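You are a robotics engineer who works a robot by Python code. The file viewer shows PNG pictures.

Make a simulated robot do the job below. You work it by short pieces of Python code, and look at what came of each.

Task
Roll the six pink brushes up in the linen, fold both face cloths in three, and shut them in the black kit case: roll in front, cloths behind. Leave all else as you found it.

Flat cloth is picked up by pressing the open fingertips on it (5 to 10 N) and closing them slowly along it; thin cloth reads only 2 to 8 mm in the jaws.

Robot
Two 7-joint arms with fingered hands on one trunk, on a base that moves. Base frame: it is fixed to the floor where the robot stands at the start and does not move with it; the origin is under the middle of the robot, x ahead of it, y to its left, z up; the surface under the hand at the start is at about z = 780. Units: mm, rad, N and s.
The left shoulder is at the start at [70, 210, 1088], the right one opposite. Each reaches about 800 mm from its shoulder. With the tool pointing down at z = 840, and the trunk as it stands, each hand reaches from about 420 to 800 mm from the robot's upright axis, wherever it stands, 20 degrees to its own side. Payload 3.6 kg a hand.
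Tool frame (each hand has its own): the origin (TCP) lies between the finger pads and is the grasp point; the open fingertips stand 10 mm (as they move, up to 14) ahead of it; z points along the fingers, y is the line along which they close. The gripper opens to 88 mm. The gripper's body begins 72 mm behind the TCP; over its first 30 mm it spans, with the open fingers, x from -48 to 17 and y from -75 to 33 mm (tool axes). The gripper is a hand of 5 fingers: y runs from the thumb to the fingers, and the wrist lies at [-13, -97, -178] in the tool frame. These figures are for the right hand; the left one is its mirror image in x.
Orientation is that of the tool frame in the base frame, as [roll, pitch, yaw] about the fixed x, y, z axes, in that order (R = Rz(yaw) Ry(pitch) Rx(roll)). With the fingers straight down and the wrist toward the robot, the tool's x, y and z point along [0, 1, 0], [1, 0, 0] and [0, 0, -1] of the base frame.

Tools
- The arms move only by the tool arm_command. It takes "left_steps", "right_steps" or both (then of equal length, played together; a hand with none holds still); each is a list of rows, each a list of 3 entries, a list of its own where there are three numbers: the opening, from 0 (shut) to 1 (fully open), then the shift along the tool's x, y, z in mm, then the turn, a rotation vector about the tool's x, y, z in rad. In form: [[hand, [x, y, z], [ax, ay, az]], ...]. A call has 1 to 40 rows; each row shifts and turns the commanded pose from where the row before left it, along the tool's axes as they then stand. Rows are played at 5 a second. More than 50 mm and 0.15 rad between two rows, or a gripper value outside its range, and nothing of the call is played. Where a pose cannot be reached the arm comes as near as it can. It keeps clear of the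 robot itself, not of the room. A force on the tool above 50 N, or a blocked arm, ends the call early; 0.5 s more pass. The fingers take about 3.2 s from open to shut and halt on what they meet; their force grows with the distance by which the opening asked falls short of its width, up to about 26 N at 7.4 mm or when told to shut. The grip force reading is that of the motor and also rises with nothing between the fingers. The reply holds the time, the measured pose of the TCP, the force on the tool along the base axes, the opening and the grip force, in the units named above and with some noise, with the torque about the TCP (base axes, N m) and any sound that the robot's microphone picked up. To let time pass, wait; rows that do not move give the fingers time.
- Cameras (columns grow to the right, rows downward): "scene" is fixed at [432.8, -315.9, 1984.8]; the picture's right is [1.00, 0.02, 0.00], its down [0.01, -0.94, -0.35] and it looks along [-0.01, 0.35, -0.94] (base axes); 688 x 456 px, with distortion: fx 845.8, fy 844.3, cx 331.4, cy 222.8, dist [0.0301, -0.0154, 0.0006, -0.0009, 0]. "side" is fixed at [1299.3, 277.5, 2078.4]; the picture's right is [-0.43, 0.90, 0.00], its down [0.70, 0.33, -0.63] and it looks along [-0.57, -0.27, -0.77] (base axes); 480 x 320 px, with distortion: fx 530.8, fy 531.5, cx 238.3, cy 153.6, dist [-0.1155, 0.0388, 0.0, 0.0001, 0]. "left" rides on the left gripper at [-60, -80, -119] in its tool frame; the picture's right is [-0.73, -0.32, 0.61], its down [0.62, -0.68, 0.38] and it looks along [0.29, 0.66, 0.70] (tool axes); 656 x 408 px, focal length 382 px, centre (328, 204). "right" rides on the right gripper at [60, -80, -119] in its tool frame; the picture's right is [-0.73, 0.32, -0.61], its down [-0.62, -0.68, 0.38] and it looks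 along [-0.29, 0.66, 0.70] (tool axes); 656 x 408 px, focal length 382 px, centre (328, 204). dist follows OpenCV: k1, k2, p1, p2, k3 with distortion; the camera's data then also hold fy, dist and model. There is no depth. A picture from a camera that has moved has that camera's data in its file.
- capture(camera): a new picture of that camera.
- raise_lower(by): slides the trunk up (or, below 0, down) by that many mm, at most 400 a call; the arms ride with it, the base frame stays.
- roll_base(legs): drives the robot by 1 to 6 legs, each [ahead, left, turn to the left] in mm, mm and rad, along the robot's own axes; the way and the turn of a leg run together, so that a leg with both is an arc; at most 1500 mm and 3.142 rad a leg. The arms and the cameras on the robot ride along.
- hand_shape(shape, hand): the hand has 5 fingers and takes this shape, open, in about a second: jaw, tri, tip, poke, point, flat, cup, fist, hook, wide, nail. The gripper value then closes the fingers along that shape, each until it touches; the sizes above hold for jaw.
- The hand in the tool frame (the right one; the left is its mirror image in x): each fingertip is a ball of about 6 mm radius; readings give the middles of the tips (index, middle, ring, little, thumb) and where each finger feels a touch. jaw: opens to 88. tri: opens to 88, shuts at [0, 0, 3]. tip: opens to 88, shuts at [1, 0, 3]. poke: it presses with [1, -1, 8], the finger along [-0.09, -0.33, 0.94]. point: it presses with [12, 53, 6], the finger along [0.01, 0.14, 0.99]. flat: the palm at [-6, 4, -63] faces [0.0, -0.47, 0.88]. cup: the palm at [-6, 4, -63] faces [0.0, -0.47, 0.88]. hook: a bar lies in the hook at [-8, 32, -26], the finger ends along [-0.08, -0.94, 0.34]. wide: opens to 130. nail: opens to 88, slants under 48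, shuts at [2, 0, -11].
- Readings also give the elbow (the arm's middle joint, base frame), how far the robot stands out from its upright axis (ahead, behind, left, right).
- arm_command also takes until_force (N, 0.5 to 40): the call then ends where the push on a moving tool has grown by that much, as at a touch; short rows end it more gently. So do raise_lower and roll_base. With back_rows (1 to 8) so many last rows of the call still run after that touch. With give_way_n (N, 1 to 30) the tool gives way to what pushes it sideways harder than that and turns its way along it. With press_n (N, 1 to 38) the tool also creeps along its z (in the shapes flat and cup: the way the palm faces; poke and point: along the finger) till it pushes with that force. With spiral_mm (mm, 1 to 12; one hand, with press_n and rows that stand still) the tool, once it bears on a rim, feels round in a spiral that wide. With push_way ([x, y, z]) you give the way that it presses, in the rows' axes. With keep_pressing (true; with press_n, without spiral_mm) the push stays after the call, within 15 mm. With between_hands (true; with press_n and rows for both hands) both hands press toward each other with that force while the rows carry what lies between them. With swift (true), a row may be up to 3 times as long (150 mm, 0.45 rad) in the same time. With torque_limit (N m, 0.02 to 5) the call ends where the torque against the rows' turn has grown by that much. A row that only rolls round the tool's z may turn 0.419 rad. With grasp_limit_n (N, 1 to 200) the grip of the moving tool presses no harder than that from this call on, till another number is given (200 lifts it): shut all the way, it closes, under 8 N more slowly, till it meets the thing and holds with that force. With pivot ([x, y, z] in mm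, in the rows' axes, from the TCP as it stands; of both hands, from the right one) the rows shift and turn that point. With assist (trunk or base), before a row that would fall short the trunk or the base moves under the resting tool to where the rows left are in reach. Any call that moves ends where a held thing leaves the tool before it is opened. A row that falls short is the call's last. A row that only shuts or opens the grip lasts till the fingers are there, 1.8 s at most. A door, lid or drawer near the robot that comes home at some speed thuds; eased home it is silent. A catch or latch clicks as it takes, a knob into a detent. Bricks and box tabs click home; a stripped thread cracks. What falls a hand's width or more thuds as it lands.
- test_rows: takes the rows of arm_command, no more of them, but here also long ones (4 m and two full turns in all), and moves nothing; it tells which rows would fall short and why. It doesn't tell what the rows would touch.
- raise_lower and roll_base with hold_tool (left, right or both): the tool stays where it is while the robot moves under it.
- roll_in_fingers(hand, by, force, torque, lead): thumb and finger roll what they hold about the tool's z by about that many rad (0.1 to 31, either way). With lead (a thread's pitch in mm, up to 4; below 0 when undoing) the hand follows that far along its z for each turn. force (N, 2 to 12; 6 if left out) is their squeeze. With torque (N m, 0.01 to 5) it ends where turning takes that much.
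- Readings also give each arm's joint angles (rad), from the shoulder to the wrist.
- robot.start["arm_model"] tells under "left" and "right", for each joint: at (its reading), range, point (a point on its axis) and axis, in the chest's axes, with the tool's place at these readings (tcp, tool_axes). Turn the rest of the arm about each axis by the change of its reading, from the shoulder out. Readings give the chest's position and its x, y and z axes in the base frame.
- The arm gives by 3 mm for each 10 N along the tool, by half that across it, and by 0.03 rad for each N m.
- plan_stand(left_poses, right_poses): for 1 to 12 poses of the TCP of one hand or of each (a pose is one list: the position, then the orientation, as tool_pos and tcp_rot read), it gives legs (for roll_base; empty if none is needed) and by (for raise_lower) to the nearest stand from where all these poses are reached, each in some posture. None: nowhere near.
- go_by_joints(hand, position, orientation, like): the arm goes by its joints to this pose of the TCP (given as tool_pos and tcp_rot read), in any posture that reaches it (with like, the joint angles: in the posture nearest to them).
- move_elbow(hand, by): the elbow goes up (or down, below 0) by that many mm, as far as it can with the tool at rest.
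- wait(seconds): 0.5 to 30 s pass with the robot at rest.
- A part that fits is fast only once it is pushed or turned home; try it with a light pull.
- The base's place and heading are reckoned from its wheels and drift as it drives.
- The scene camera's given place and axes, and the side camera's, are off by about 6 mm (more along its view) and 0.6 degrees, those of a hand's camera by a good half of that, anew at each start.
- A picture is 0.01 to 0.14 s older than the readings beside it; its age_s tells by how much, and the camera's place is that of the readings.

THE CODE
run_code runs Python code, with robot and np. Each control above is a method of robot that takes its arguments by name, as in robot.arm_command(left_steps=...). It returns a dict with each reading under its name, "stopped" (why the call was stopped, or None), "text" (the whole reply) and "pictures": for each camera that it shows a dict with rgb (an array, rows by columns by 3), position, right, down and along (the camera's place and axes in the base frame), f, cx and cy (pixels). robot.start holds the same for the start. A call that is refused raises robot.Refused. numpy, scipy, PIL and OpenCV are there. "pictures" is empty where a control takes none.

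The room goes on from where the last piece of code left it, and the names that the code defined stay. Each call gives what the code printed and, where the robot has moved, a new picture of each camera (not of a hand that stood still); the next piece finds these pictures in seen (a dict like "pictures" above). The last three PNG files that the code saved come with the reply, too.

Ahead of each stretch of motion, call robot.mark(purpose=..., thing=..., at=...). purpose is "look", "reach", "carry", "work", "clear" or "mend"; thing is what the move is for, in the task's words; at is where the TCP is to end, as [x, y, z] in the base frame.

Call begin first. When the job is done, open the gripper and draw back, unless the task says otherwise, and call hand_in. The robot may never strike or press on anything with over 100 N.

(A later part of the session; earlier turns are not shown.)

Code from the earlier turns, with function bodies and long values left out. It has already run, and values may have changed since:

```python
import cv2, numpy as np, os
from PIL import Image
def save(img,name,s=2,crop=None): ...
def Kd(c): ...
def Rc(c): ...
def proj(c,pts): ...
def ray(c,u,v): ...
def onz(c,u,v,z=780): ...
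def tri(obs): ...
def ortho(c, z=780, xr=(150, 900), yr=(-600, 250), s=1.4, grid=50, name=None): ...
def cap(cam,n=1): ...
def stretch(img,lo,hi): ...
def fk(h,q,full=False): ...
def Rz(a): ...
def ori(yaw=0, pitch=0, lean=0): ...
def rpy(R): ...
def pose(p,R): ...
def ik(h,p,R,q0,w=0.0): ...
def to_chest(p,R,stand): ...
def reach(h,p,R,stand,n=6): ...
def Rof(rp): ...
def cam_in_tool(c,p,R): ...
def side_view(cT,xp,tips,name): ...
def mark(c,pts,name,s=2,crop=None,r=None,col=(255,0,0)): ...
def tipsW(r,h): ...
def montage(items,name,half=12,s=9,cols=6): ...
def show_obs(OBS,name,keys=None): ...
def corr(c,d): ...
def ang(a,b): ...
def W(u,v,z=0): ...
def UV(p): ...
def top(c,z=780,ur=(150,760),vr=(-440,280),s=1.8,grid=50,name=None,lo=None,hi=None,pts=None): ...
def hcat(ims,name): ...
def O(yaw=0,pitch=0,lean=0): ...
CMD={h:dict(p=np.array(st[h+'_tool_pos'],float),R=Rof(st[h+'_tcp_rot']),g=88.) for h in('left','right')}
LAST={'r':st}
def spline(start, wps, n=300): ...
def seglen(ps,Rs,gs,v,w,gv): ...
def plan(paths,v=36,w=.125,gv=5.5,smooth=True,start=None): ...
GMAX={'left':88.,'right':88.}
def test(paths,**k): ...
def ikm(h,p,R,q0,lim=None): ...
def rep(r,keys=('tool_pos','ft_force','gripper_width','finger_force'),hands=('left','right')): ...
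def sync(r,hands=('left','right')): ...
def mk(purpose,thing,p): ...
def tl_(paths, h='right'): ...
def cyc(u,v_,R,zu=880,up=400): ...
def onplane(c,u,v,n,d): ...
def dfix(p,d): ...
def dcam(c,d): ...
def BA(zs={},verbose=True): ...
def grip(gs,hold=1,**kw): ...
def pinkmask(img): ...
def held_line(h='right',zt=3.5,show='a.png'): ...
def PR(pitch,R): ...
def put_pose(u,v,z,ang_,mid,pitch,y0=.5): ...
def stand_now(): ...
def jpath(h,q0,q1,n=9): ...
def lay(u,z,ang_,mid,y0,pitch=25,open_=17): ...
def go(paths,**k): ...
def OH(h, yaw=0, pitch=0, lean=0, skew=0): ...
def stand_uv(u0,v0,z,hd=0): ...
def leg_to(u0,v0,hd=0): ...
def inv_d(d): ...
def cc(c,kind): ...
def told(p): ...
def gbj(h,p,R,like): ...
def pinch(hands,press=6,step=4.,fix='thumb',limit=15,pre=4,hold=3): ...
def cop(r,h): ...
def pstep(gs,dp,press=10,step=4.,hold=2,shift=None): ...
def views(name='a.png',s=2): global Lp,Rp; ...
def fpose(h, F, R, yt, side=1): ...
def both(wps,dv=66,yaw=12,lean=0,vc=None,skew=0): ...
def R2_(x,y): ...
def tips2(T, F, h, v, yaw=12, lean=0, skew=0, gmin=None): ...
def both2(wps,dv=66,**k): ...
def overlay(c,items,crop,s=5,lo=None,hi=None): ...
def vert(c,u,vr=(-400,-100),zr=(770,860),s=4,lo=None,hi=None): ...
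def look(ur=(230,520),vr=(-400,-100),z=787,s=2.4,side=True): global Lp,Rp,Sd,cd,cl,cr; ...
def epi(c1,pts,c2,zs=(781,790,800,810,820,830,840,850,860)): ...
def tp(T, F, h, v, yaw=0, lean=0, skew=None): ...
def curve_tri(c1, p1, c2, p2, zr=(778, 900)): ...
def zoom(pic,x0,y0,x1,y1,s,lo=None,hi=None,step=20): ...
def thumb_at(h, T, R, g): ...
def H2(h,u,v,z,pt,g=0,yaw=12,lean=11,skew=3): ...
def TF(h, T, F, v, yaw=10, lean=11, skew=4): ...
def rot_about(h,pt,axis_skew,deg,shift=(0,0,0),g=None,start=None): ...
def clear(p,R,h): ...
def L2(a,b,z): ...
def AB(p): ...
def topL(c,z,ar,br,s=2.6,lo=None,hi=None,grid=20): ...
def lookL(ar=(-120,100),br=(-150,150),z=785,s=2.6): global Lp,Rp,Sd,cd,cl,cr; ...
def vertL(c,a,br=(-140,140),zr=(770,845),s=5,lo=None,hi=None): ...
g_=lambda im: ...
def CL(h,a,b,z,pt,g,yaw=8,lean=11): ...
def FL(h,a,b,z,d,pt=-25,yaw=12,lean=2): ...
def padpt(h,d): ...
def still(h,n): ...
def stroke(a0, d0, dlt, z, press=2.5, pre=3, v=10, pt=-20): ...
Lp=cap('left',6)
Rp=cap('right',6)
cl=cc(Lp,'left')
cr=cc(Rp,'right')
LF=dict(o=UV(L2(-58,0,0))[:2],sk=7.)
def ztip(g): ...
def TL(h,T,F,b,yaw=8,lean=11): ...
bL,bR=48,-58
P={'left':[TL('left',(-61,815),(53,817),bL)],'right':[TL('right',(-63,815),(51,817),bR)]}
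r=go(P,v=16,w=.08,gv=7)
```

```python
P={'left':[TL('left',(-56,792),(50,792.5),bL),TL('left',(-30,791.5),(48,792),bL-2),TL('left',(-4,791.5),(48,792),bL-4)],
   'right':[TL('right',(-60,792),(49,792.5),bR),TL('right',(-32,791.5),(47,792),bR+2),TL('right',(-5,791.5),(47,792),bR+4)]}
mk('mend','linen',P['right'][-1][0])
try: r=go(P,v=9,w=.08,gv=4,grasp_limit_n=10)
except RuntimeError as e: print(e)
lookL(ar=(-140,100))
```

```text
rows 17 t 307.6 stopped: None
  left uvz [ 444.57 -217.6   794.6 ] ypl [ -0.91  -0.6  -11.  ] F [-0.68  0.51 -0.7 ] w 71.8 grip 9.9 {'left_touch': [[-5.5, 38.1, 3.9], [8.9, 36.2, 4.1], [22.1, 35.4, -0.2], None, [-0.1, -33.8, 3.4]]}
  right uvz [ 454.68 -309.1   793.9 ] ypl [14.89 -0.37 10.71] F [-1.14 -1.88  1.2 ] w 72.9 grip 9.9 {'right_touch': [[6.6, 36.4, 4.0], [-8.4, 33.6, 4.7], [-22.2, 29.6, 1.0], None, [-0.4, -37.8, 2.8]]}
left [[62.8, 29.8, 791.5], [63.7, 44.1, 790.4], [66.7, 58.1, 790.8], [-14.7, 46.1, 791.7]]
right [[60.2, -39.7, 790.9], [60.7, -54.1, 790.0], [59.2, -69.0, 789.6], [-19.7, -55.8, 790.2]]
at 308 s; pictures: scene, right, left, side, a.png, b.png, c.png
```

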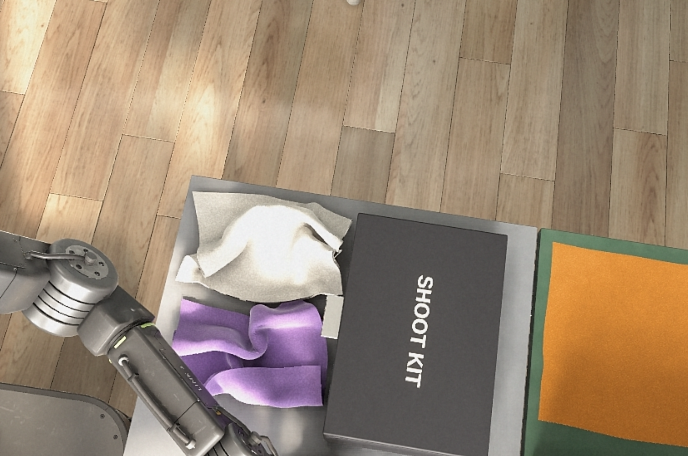

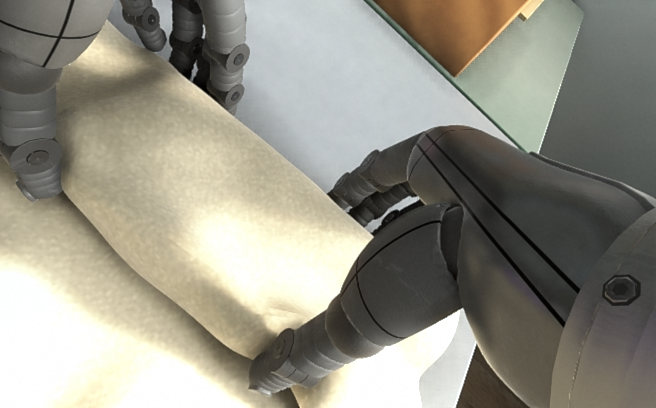

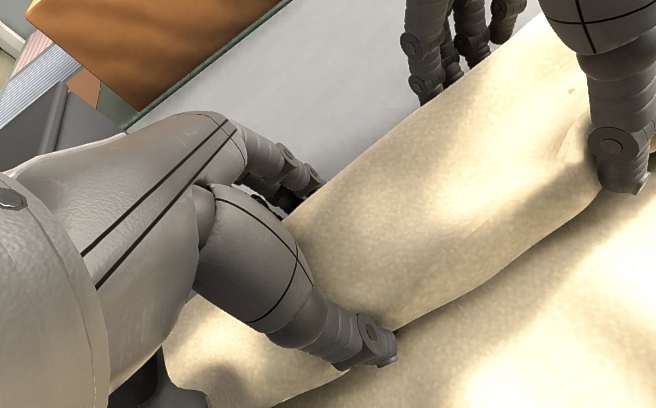

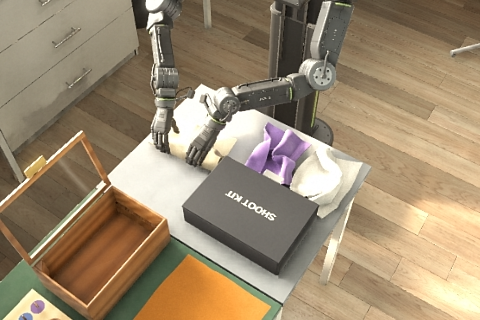

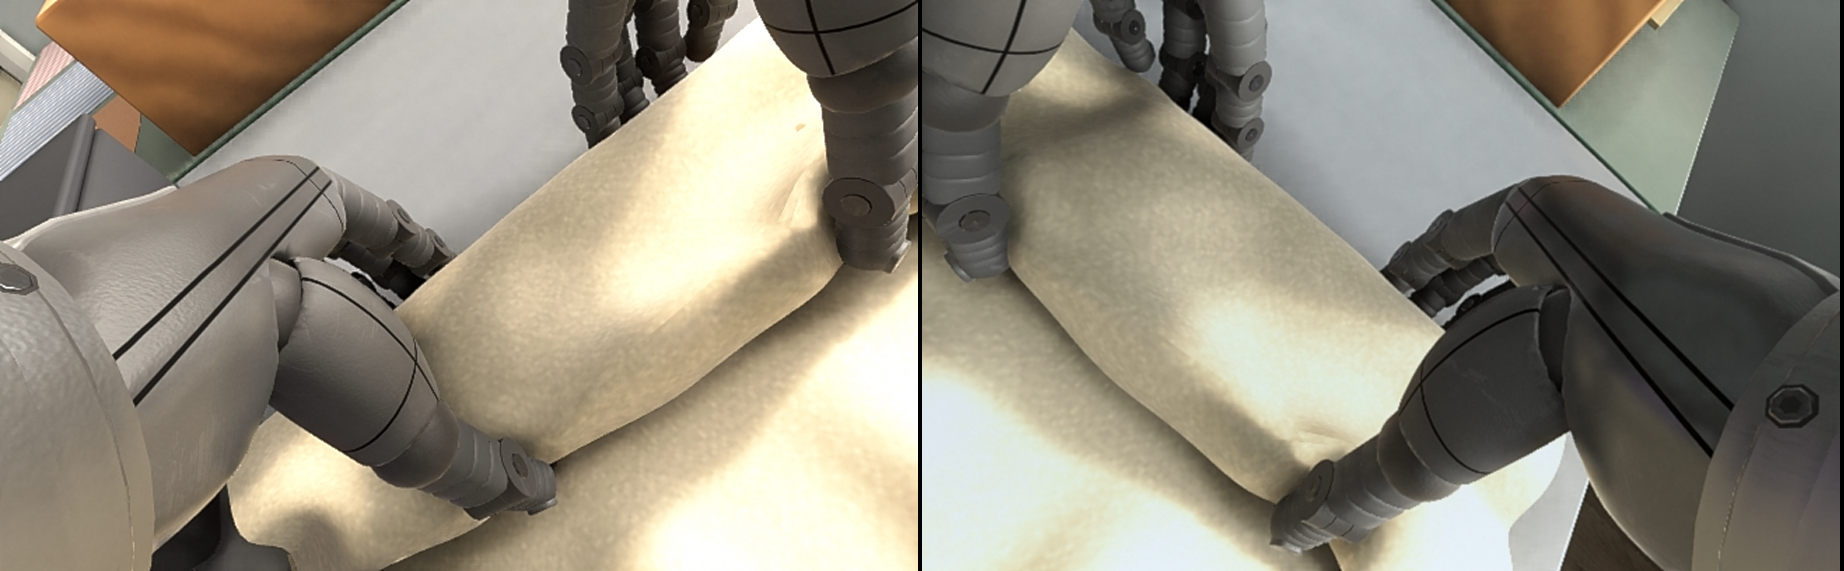

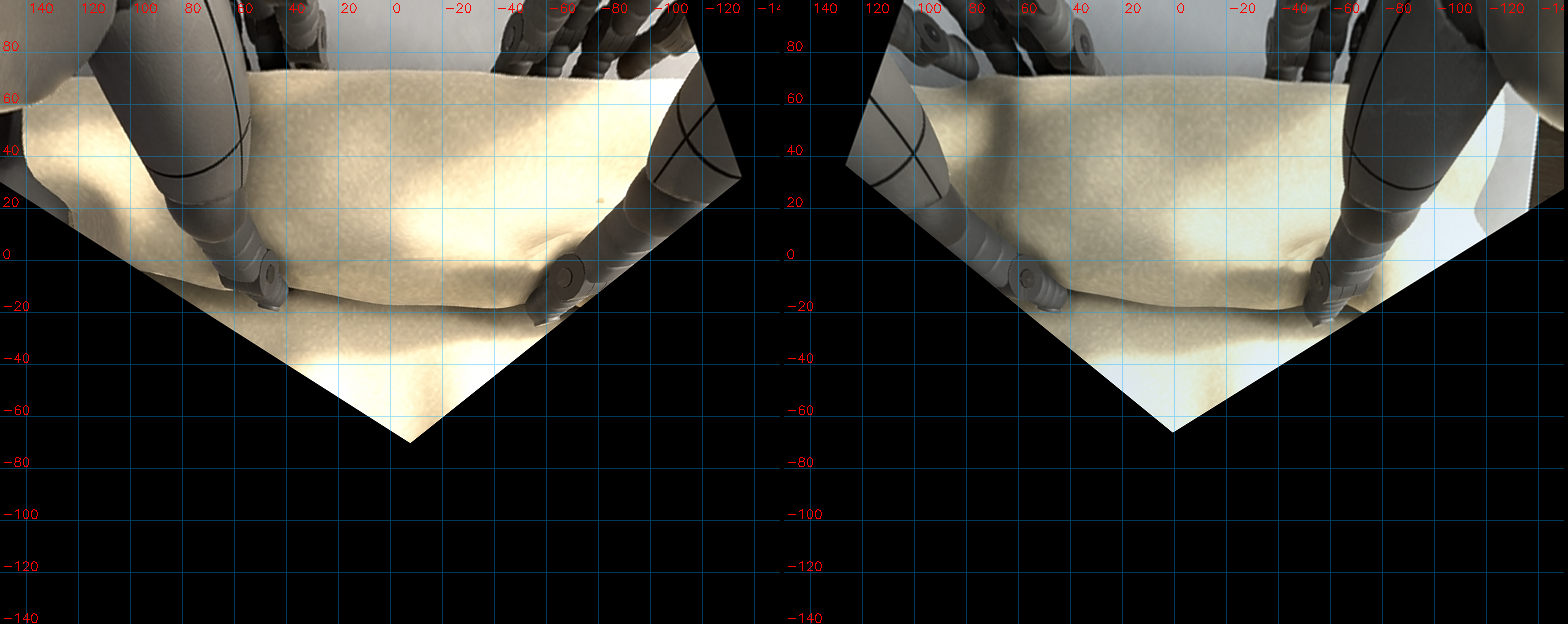

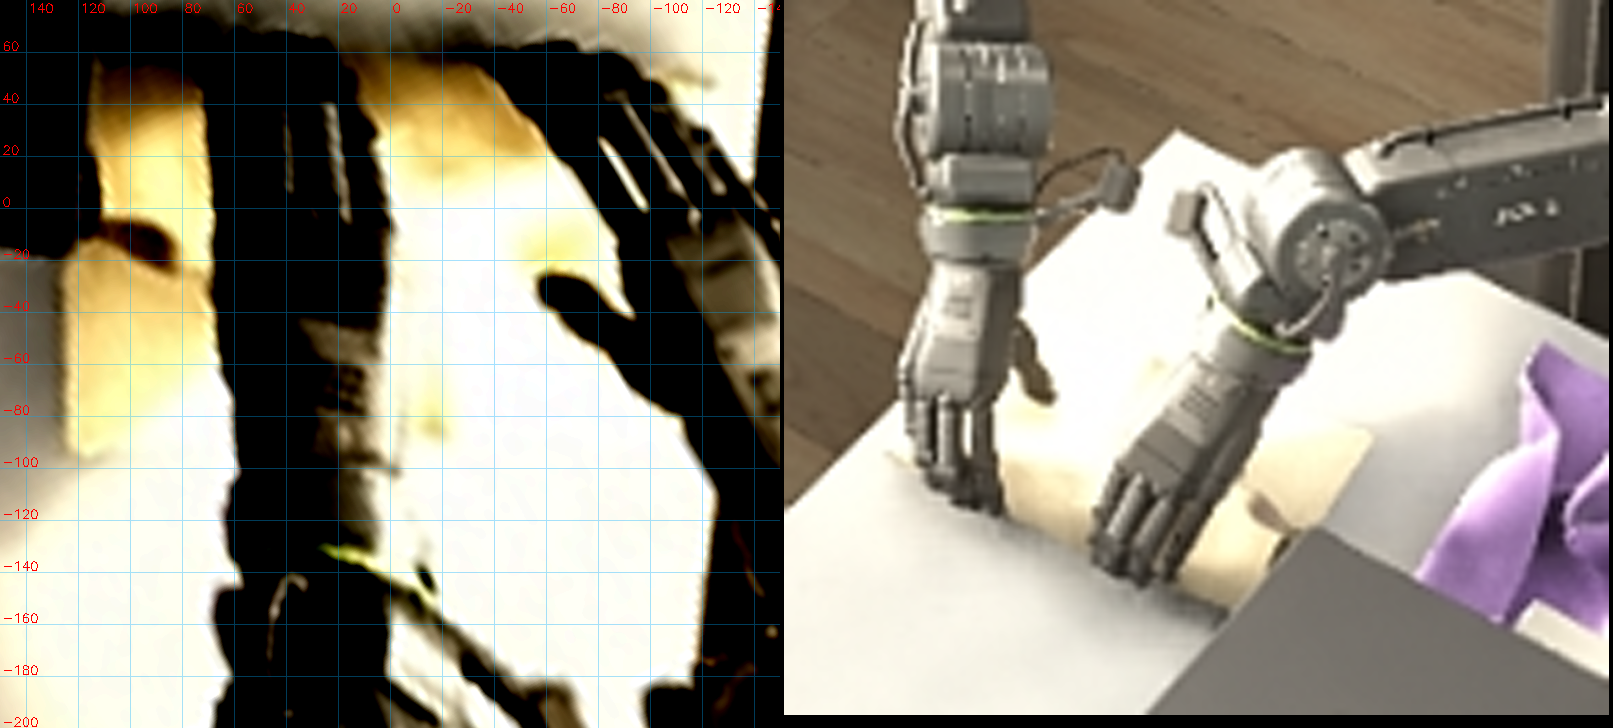

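```python
sync(LAST['r'])
P={h:[(CMD[h]['p']+[0,0,dz],CMD[h]['R'],g) for dz,g in((6,40),(12,37),(12.5,35))] for h in('left','right')}
try: r=go(P,v=3,w=.08,gv=4,hold=4,grasp_limit_n=5)
except RuntimeError as e: print(e)
lookL(ar=(-140,100))
```

```text
rows 9 t 310.0 stopped: None
  left uvz [ 444.09 -217.77  806.7 ] ypl [ -0.91  -0.6  -11.  ] F [ 0.03 -0.91  0.4 ] w 38.4 grip 4.6 {}
  right uvz [ 454.54 -308.82  806.1 ] ypl [15.   -0.37 10.71] F [-1.13 -0.57 -0.6 ] w 49.2 grip 4.8 {}
left [[47.4, 31.6, 803.8], [50.3, 45.7, 802.6], [61.8, 58.1, 802.7], [1.2, 44.3, 804.2]]
right [[48.2, -40.8, 804.5], [51.1, -55.2, 801.2], [55.1, -68.6, 802.1], [-8.2, -54.0, 802.5]]
at 311 s; pictures: scene, right, left, side, a.png, b.png, c.png
```

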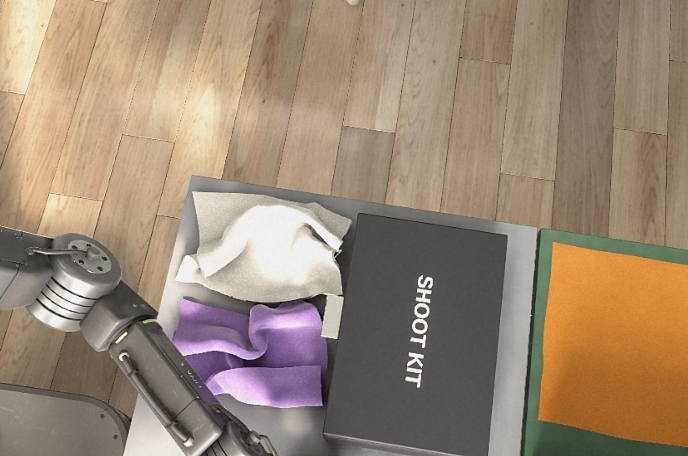

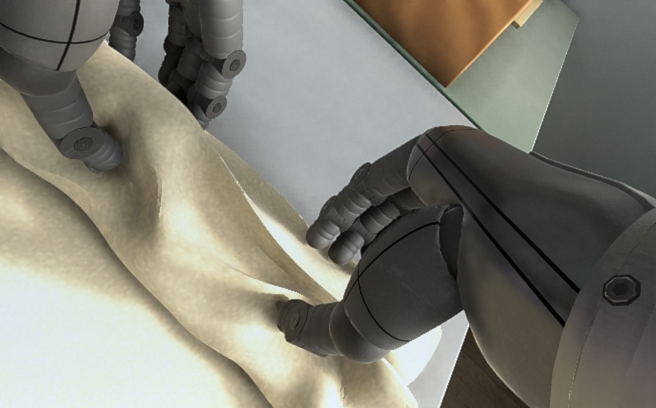

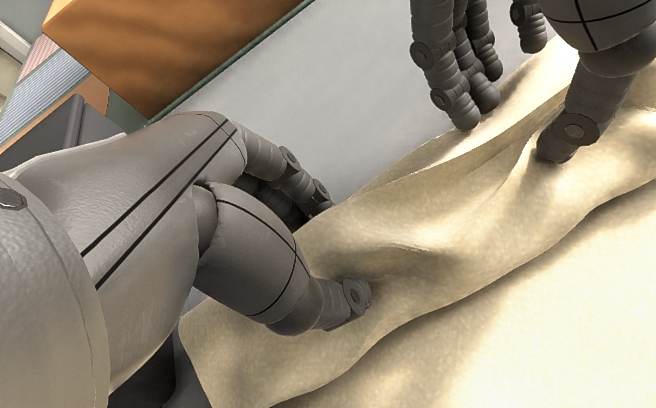

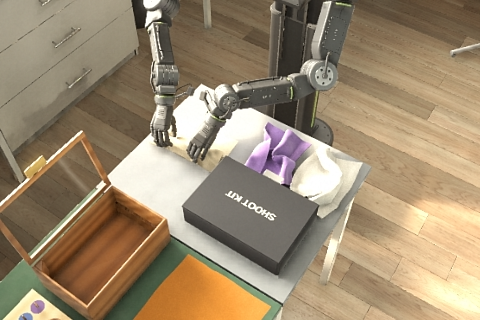

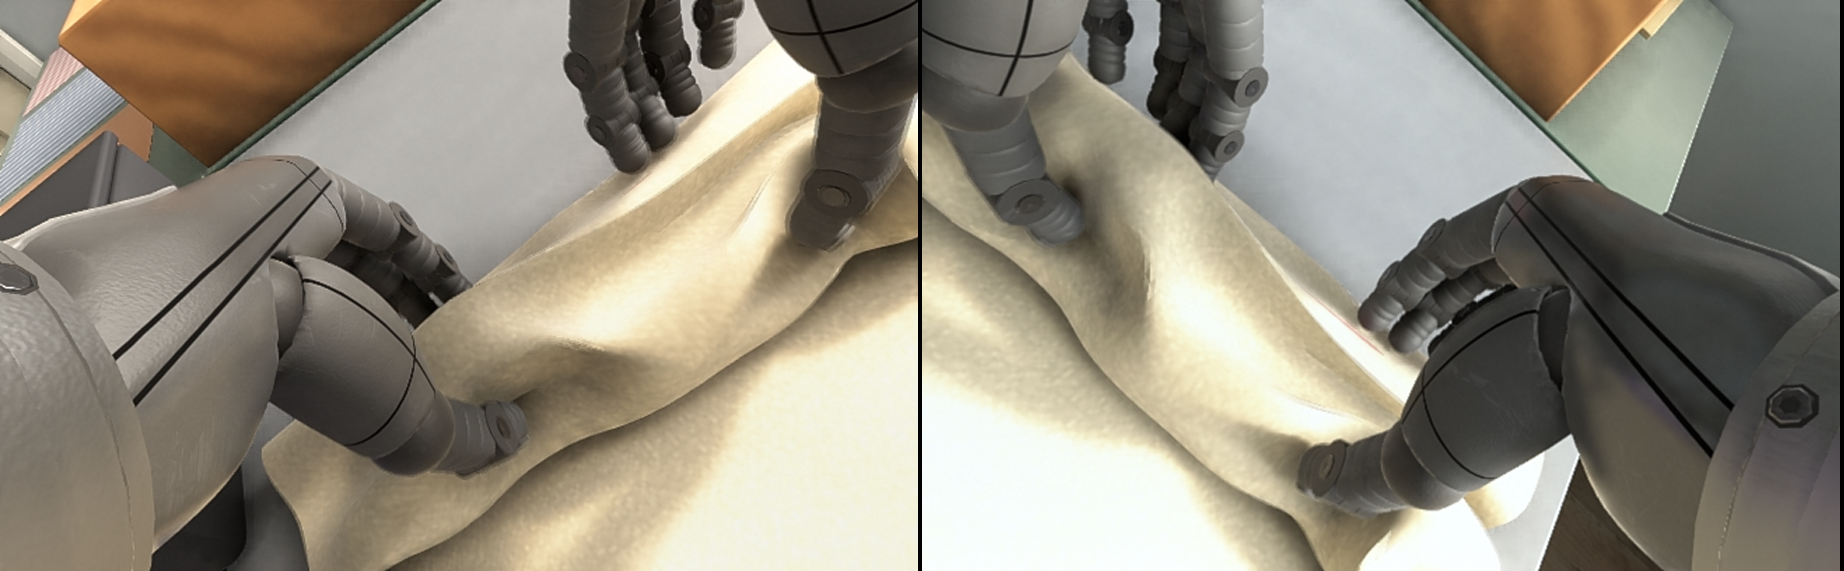

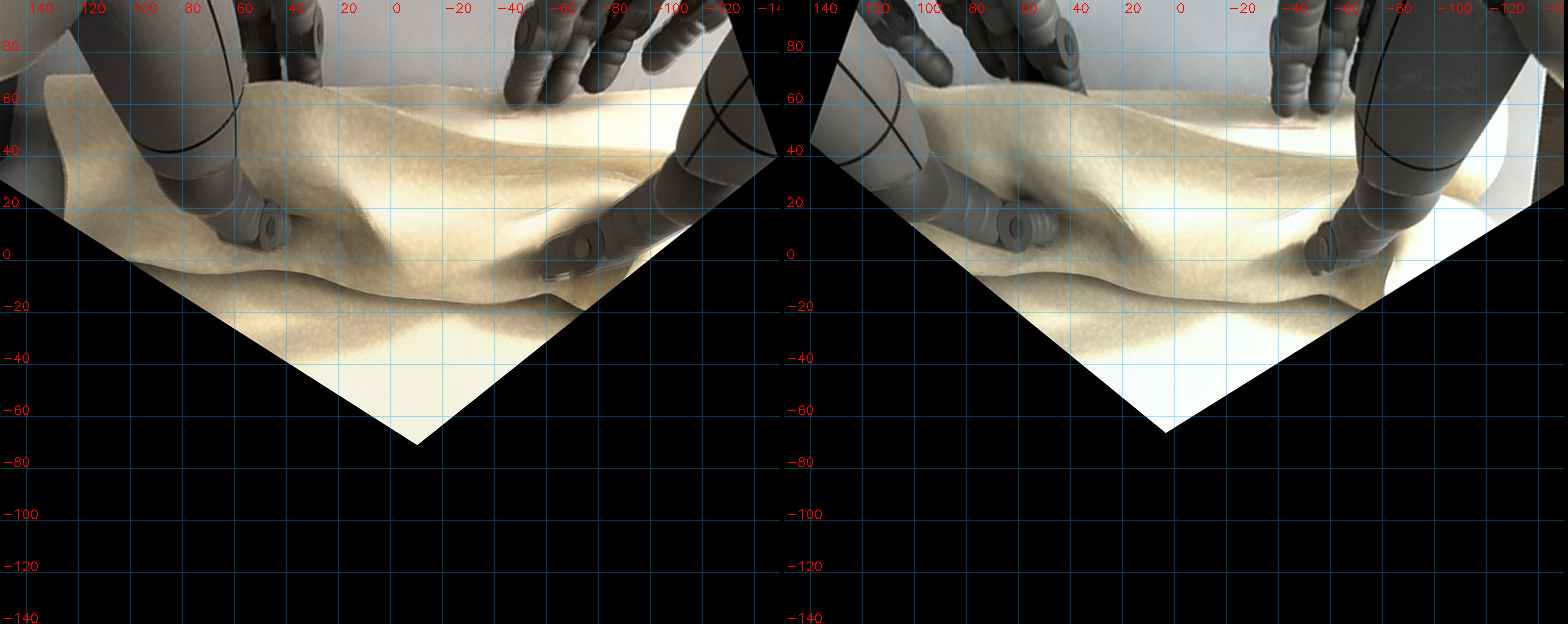

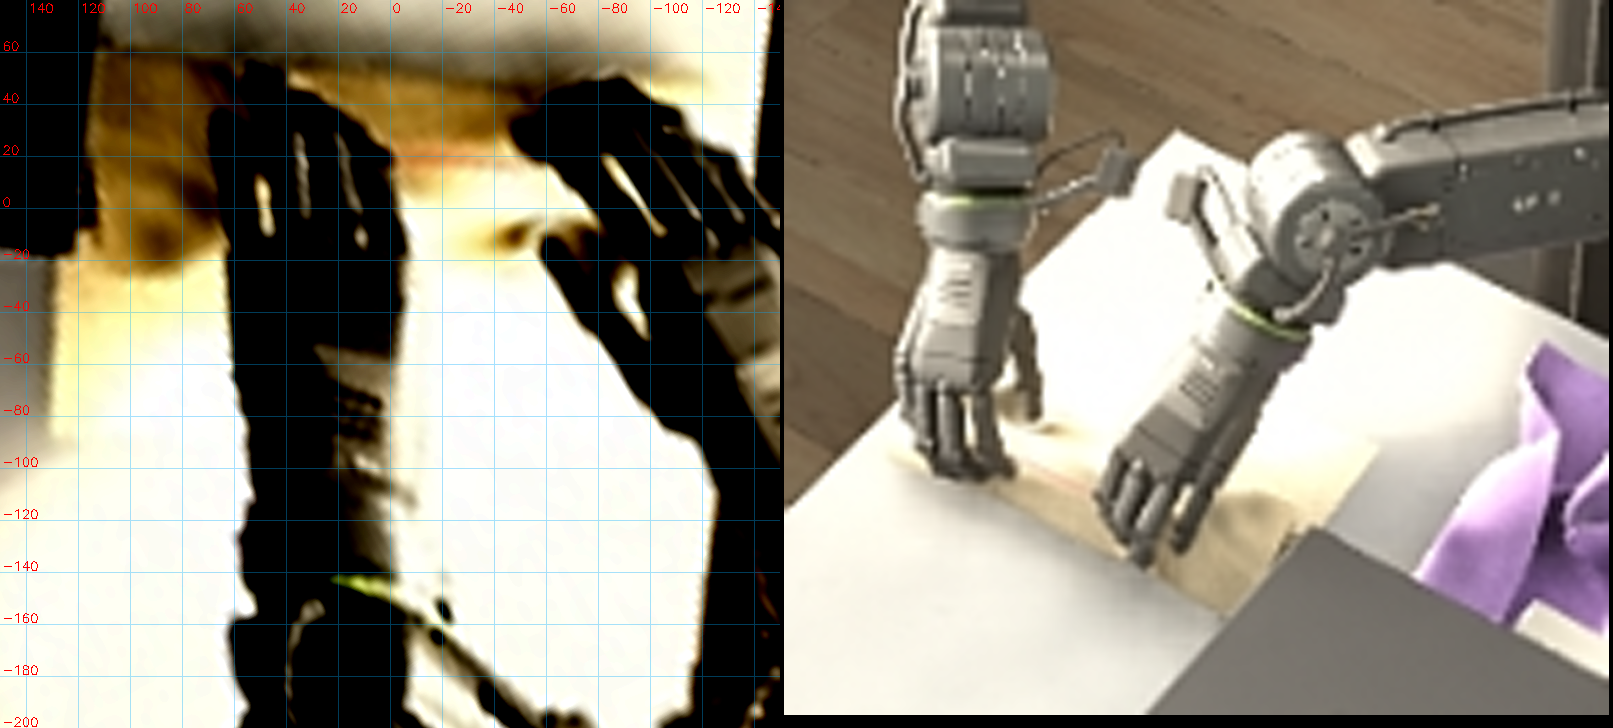

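```python
import time
import inspect
lookL()
print(CMD)
r=LAST['r'];print(r['text'][:1500])
```

```text
left [[47.4, 31.6, 803.8], [50.3, 45.7, 802.6], [61.8, 58.1, 802.7], [1.2, 44.3, 804.2]]
right [[48.2, -40.8, 804.5], [51.1, -55.2, 801.2], [55.1, -68.6, 802.1], [-8.2, -54.0, 802.5]]
{'left': {'p': array([ 408.5, -279.5,  807.1]), 'R': array([[ 0.16,  0.99, -0.02],
       [ 0.97, -0.16, -0.19],
       [-0.19,  0.01, -0.98]]), 'g': 35.0}, 'right': {'p': array([ 405.3, -371.5,  806.4]), 'R': array([[-0.11,  0.99, -0.02],
       [ 0.98,  0.11,  0.19],
       [ 0.19,  0.01, -0.98]]), 'g': 35.0}}
time: 310.0
left_tool_pos: [408.0, -279.6, 806.7]
left_tcp_rot: [3.131, 0.192, 1.408]
left_ft_force: [-0.1, -0.9, 0.4]
left_mean force: [0.13, -0.48, 0.16]
left_torque: [0.12, 0.02, 0.01]
left_gripper_width: 38.4
left_finger_force: 4.6
left_shape: wide
left_fingertips: [[-5.0, 26.2, 4.2], [9.3, 27.2, 2.7], [22.9, 36.8, 0.0], [35.4, 25.8, -10.1], [0.9, -21.3, 2.1]]
left_joint angles: [0.677, 0.237, -0.88, 1.311, 0.316, -1.019, 0.841]
left_elbow: [110.0, -9.0, 986.0]
right_tool_pos: [405.2, -371.2, 806.1]
right_tcp_rot: [3.135, -0.187, 1.689]
right_ft_force: [-1.2, -0.4, -0.6]
right_mean force: [-1.1, -0.56, -0.26]
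right_torque: [0.05, -0.14, 0.0]
right_gripper_width: 49.2
right_finger_force: 4.8
right_shape: wide
right_fingertips: [[5.7, 27.9, 2.9], [-9.3, 28.7, 3.4], [-22.8, 30.8, 0.0], [-36.1, 27.5, -9.7], [0.3, -29.8, 3.5]]
right_joint angles: [0.918, 0.426, -1.253, 1.257, 0.737, -0.77, 0.731]
right_elbow: [69.0, -581.0, 1042.0]
left joints allow a turn about the tool's z of: [1.396, -0.698]
right joints allow a turn about the tool's z of: [1.571, -0.349]
trunk travel left (down, up): [-747.0, 193.0]
robot x, y, heading: [-198.2, -234.0, -0.131]
stands out: [670.0, 270.0, 340.0, 390.0]
chest position: [-192.0, -233.4, 1211.1]
chest axes: [[0.9919, -0.1267, -0.0032], [0.1267, 0.9919, 0.0002], [0.0031, -0.0006, 1.0]]
at 312 s; pictures: a.png, b.png, c.png
```

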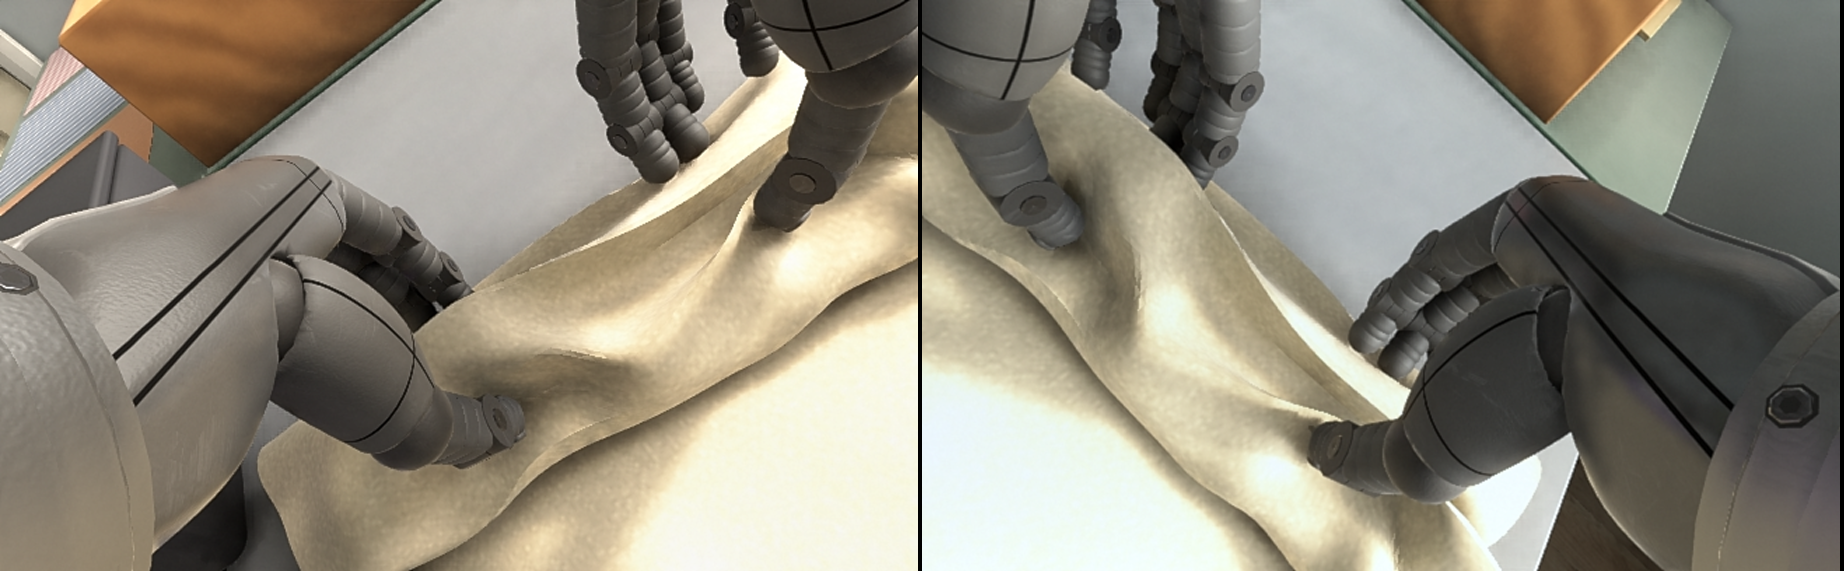

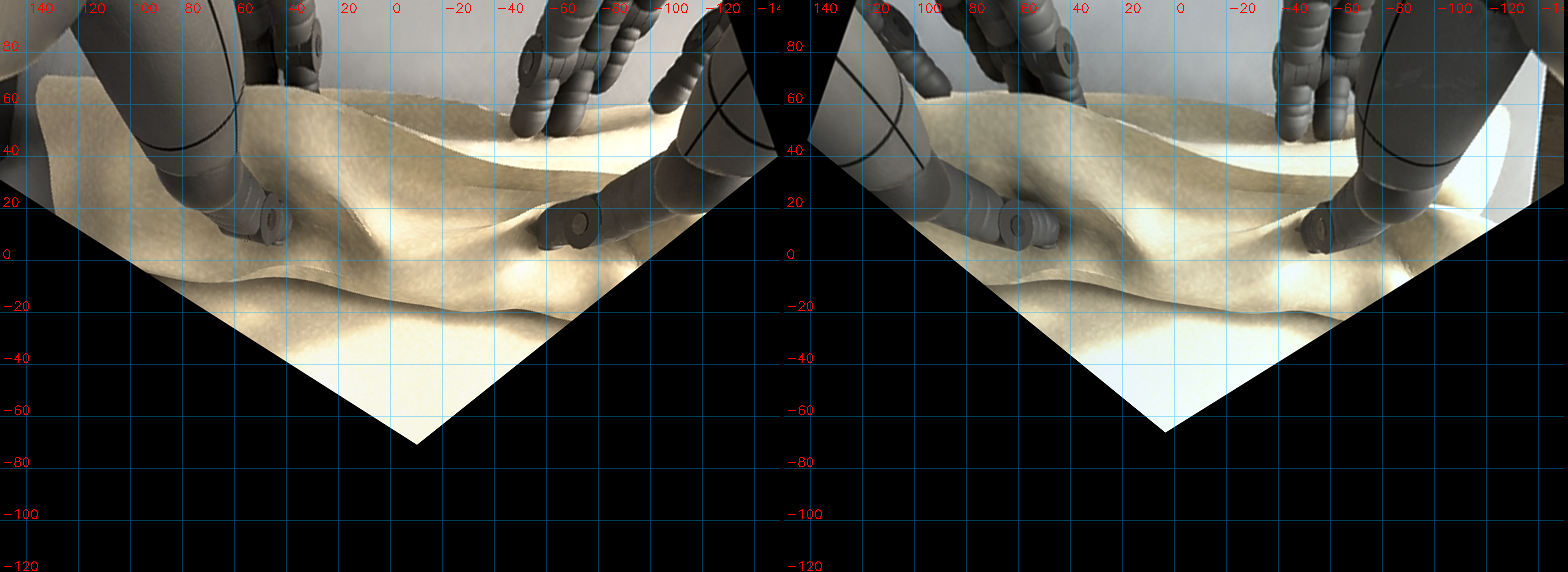

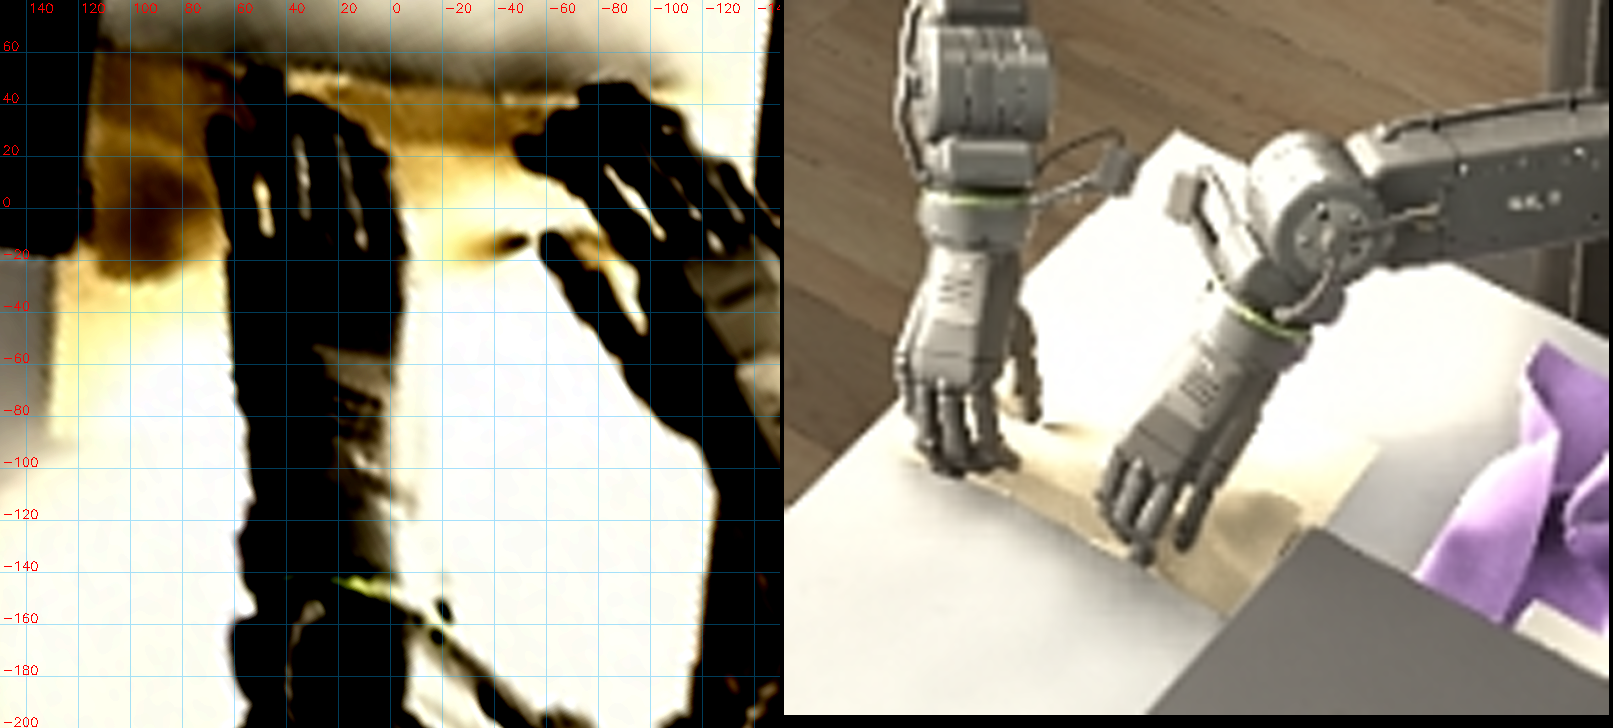

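```python
sync(LAST['r'])
CMD['left']['g']=38;CMD['right']['g']=46
P={'left':[TL('left',(-8,808),(58,808),45),TL('left',(-12,828),(52,830),46),TL('left',(-48,822),(-8,829),48),TL('left',(-56,803),(-30,809),48)],
   'right':[TL('right',(-14,807),(56,807),-54),TL('right',(-18,828),(48,830),-54),TL('right',(-55,822),(-15,829),-54),TL('right',(-63,803),(-37,809),-54)]}
mk('reach','linen',P['right'][-1][0])
try: r=go(P,v=14,w=.08,gv=6,grasp_limit_n=15)
except RuntimeError as e: print(e)
lookL(ar=(-120,100))
Image.fromarray(np.vstack([vertL(cl,-10,s=5),vertL(cr,-10,s=5)])).save('c.png')
```

```text
rows 12 t 314.8 stopped: None
  left uvz [ 378.13 -219.41  809.6 ] ypl [ -1.51 -12.72  -8.93] F [ 0.11 -0.08  0.4 ] w 17.7 grip 0.0 {}
  right uvz [ 382.86 -319.68  808.6 ] ypl [ 15.31 -13.09   9.47] F [-0.05 -1.73 -1.  ] w 16.1 grip 0.1 {}
left [[-31.8, 39.9, 810.3], [-27.4, 53.4, 808.4], [-26.5, 67.8, 809.3], [-55.5, 48.8, 804.7]]
right [[-40.5, -46.1, 809.5], [-35.2, -58.4, 807.8], [-33.3, -73.2, 807.8], [-62.3, -54.3, 803.1]]
at 315 s; pictures: scene, right, left, side, a.png, b.png, c.png
```

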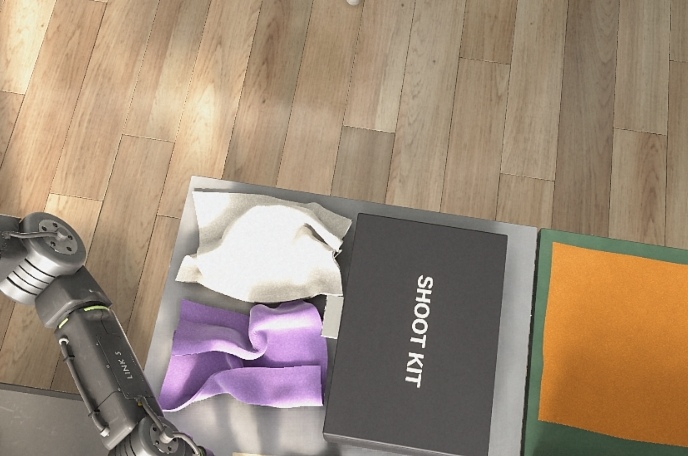

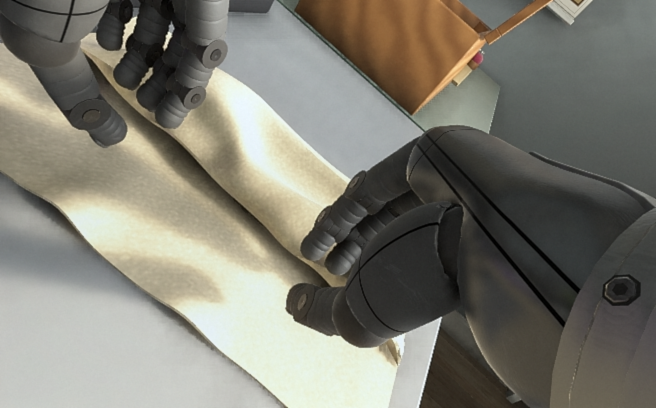

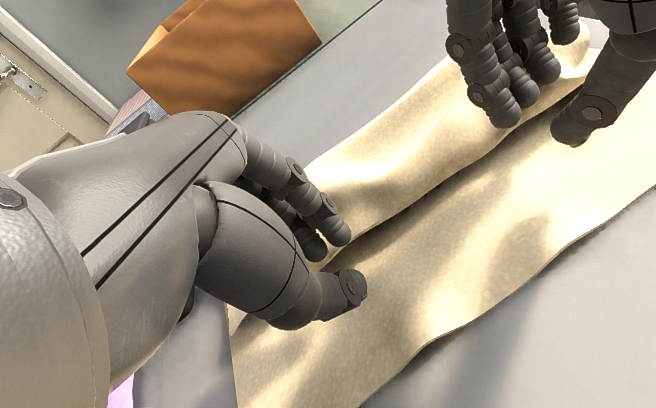

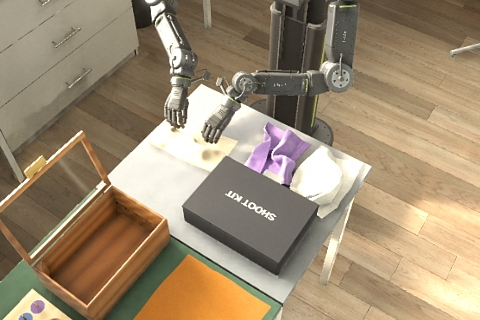

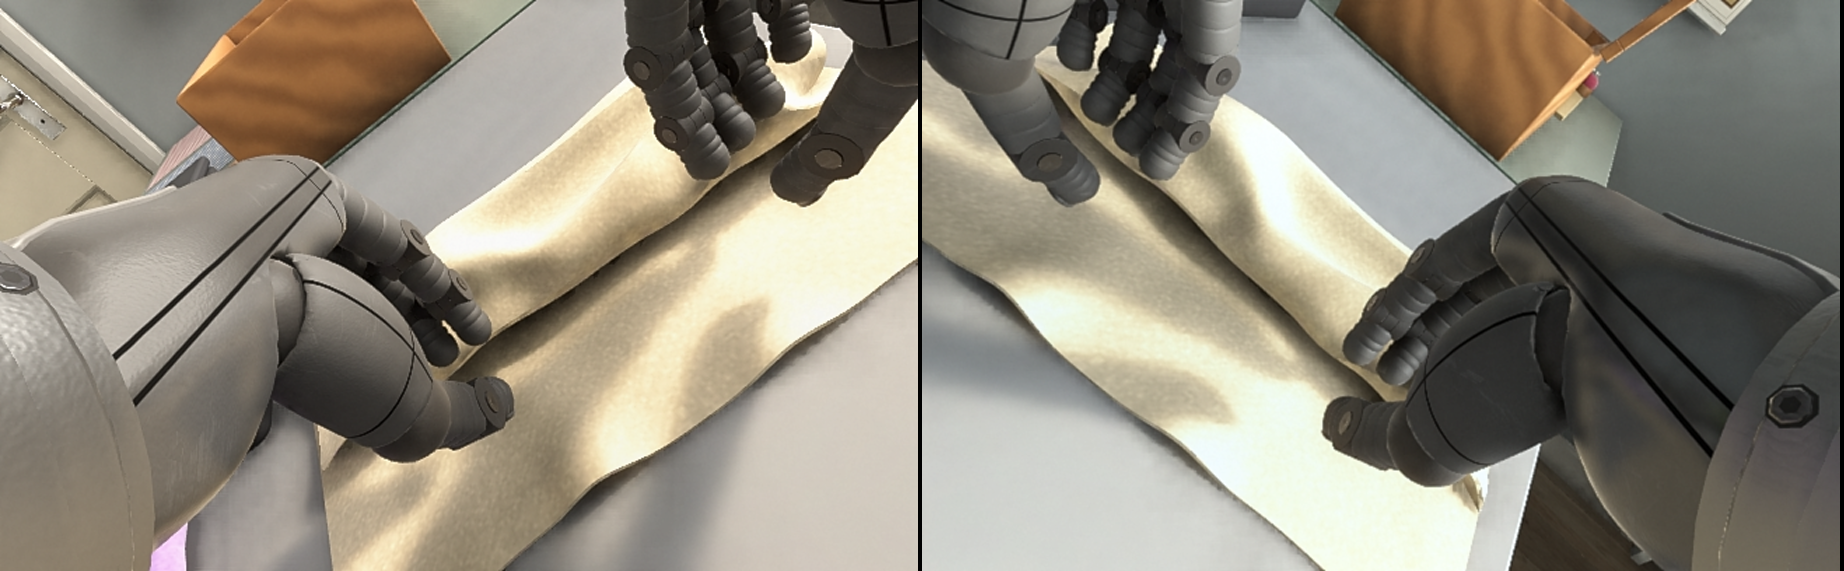

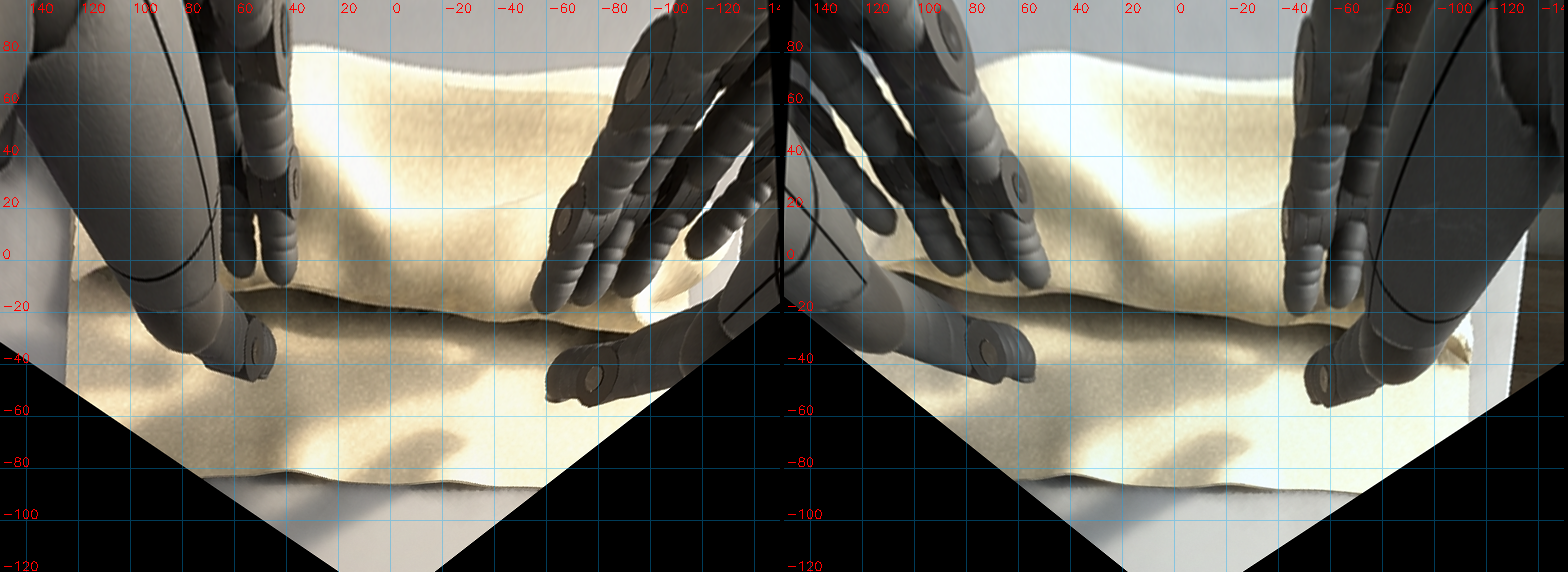

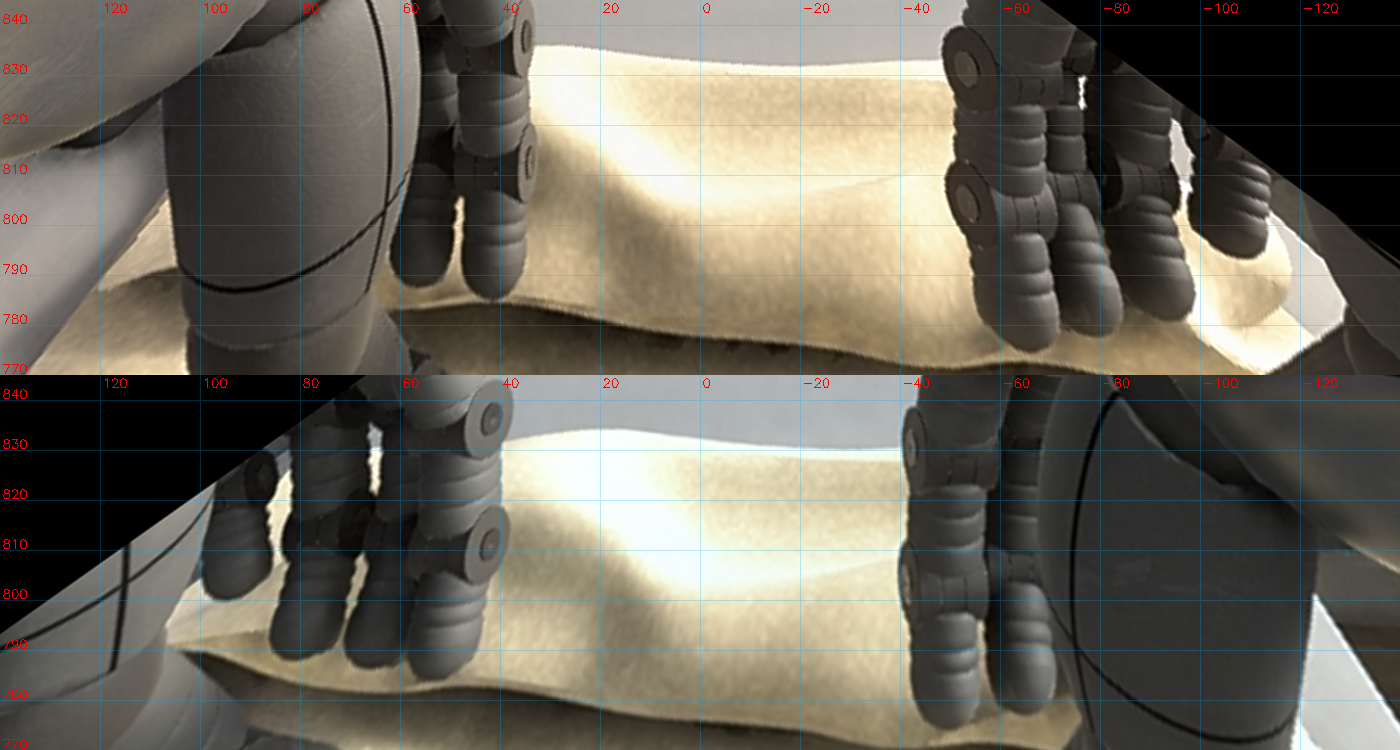

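```python
P={'left':[TL('left',(-54,788),(-28,794),48)],'right':[TL('right',(-60,788),(-36,794),-54)]}
mk('work','linen',TL('right',(-60,788),(12,794),-54)[0])
r=go(P,v=7,w=.06,gv=4.5)
P={'left':[TL('left',(-54,787.8),(a,793.6),48) for a in(-26,-12,2,16)],
   'right':[TL('right',(-60,787.8),(a,793.4),-54) for a in(-33,-18,-3,12)]}
try: r=go(P,v=6,w=.06,gv=3.5,press_n=5)
except RuntimeError as e: print(e)
lookL(ar=(-120,120))
```

```text
rows 3 t 316.1 stopped: None
  left uvz [ 379.78 -219.58  794.3 ] ypl [ -1.5  -12.72  -8.99] F [ 0.14 -0.28  0.5 ] w 16.6 grip 0.0 {}
  right uvz [ 384.75 -318.8   794.4 ] ypl [ 15.29 -13.89   9.5 ] F [-0.53 -1.19  0.8 ] w 12.9 grip 0.1 {}
rows 14 t 319.6 stopped: None
  left uvz [ 402.59 -220.09  793.5 ] ypl [ -1.29  -4.43 -10.57] F [-1.37 -0.3   2.3 ] w 59.1 grip 0.1 {}
  right uvz [ 408.04 -312.87  793.5 ] ypl [14.81 -4.48 10.58] F [-2.06 -1.82  4.8 ] w 62.8 grip 9.7 {}
left [[14.3, 32.7, 794.1], [17.6, 46.5, 791.8], [18.1, 60.2, 791.8], [-55.0, 48.9, 789.0]]
right [[7.5, -39.8, 795.2], [11.0, -52.6, 791.6], [12.0, -66.6, 791.2], [-64.9, -54.2, 786.9]]
at 321 s; pictures: scene, right, left, side, a.png, b.png, c.png
```

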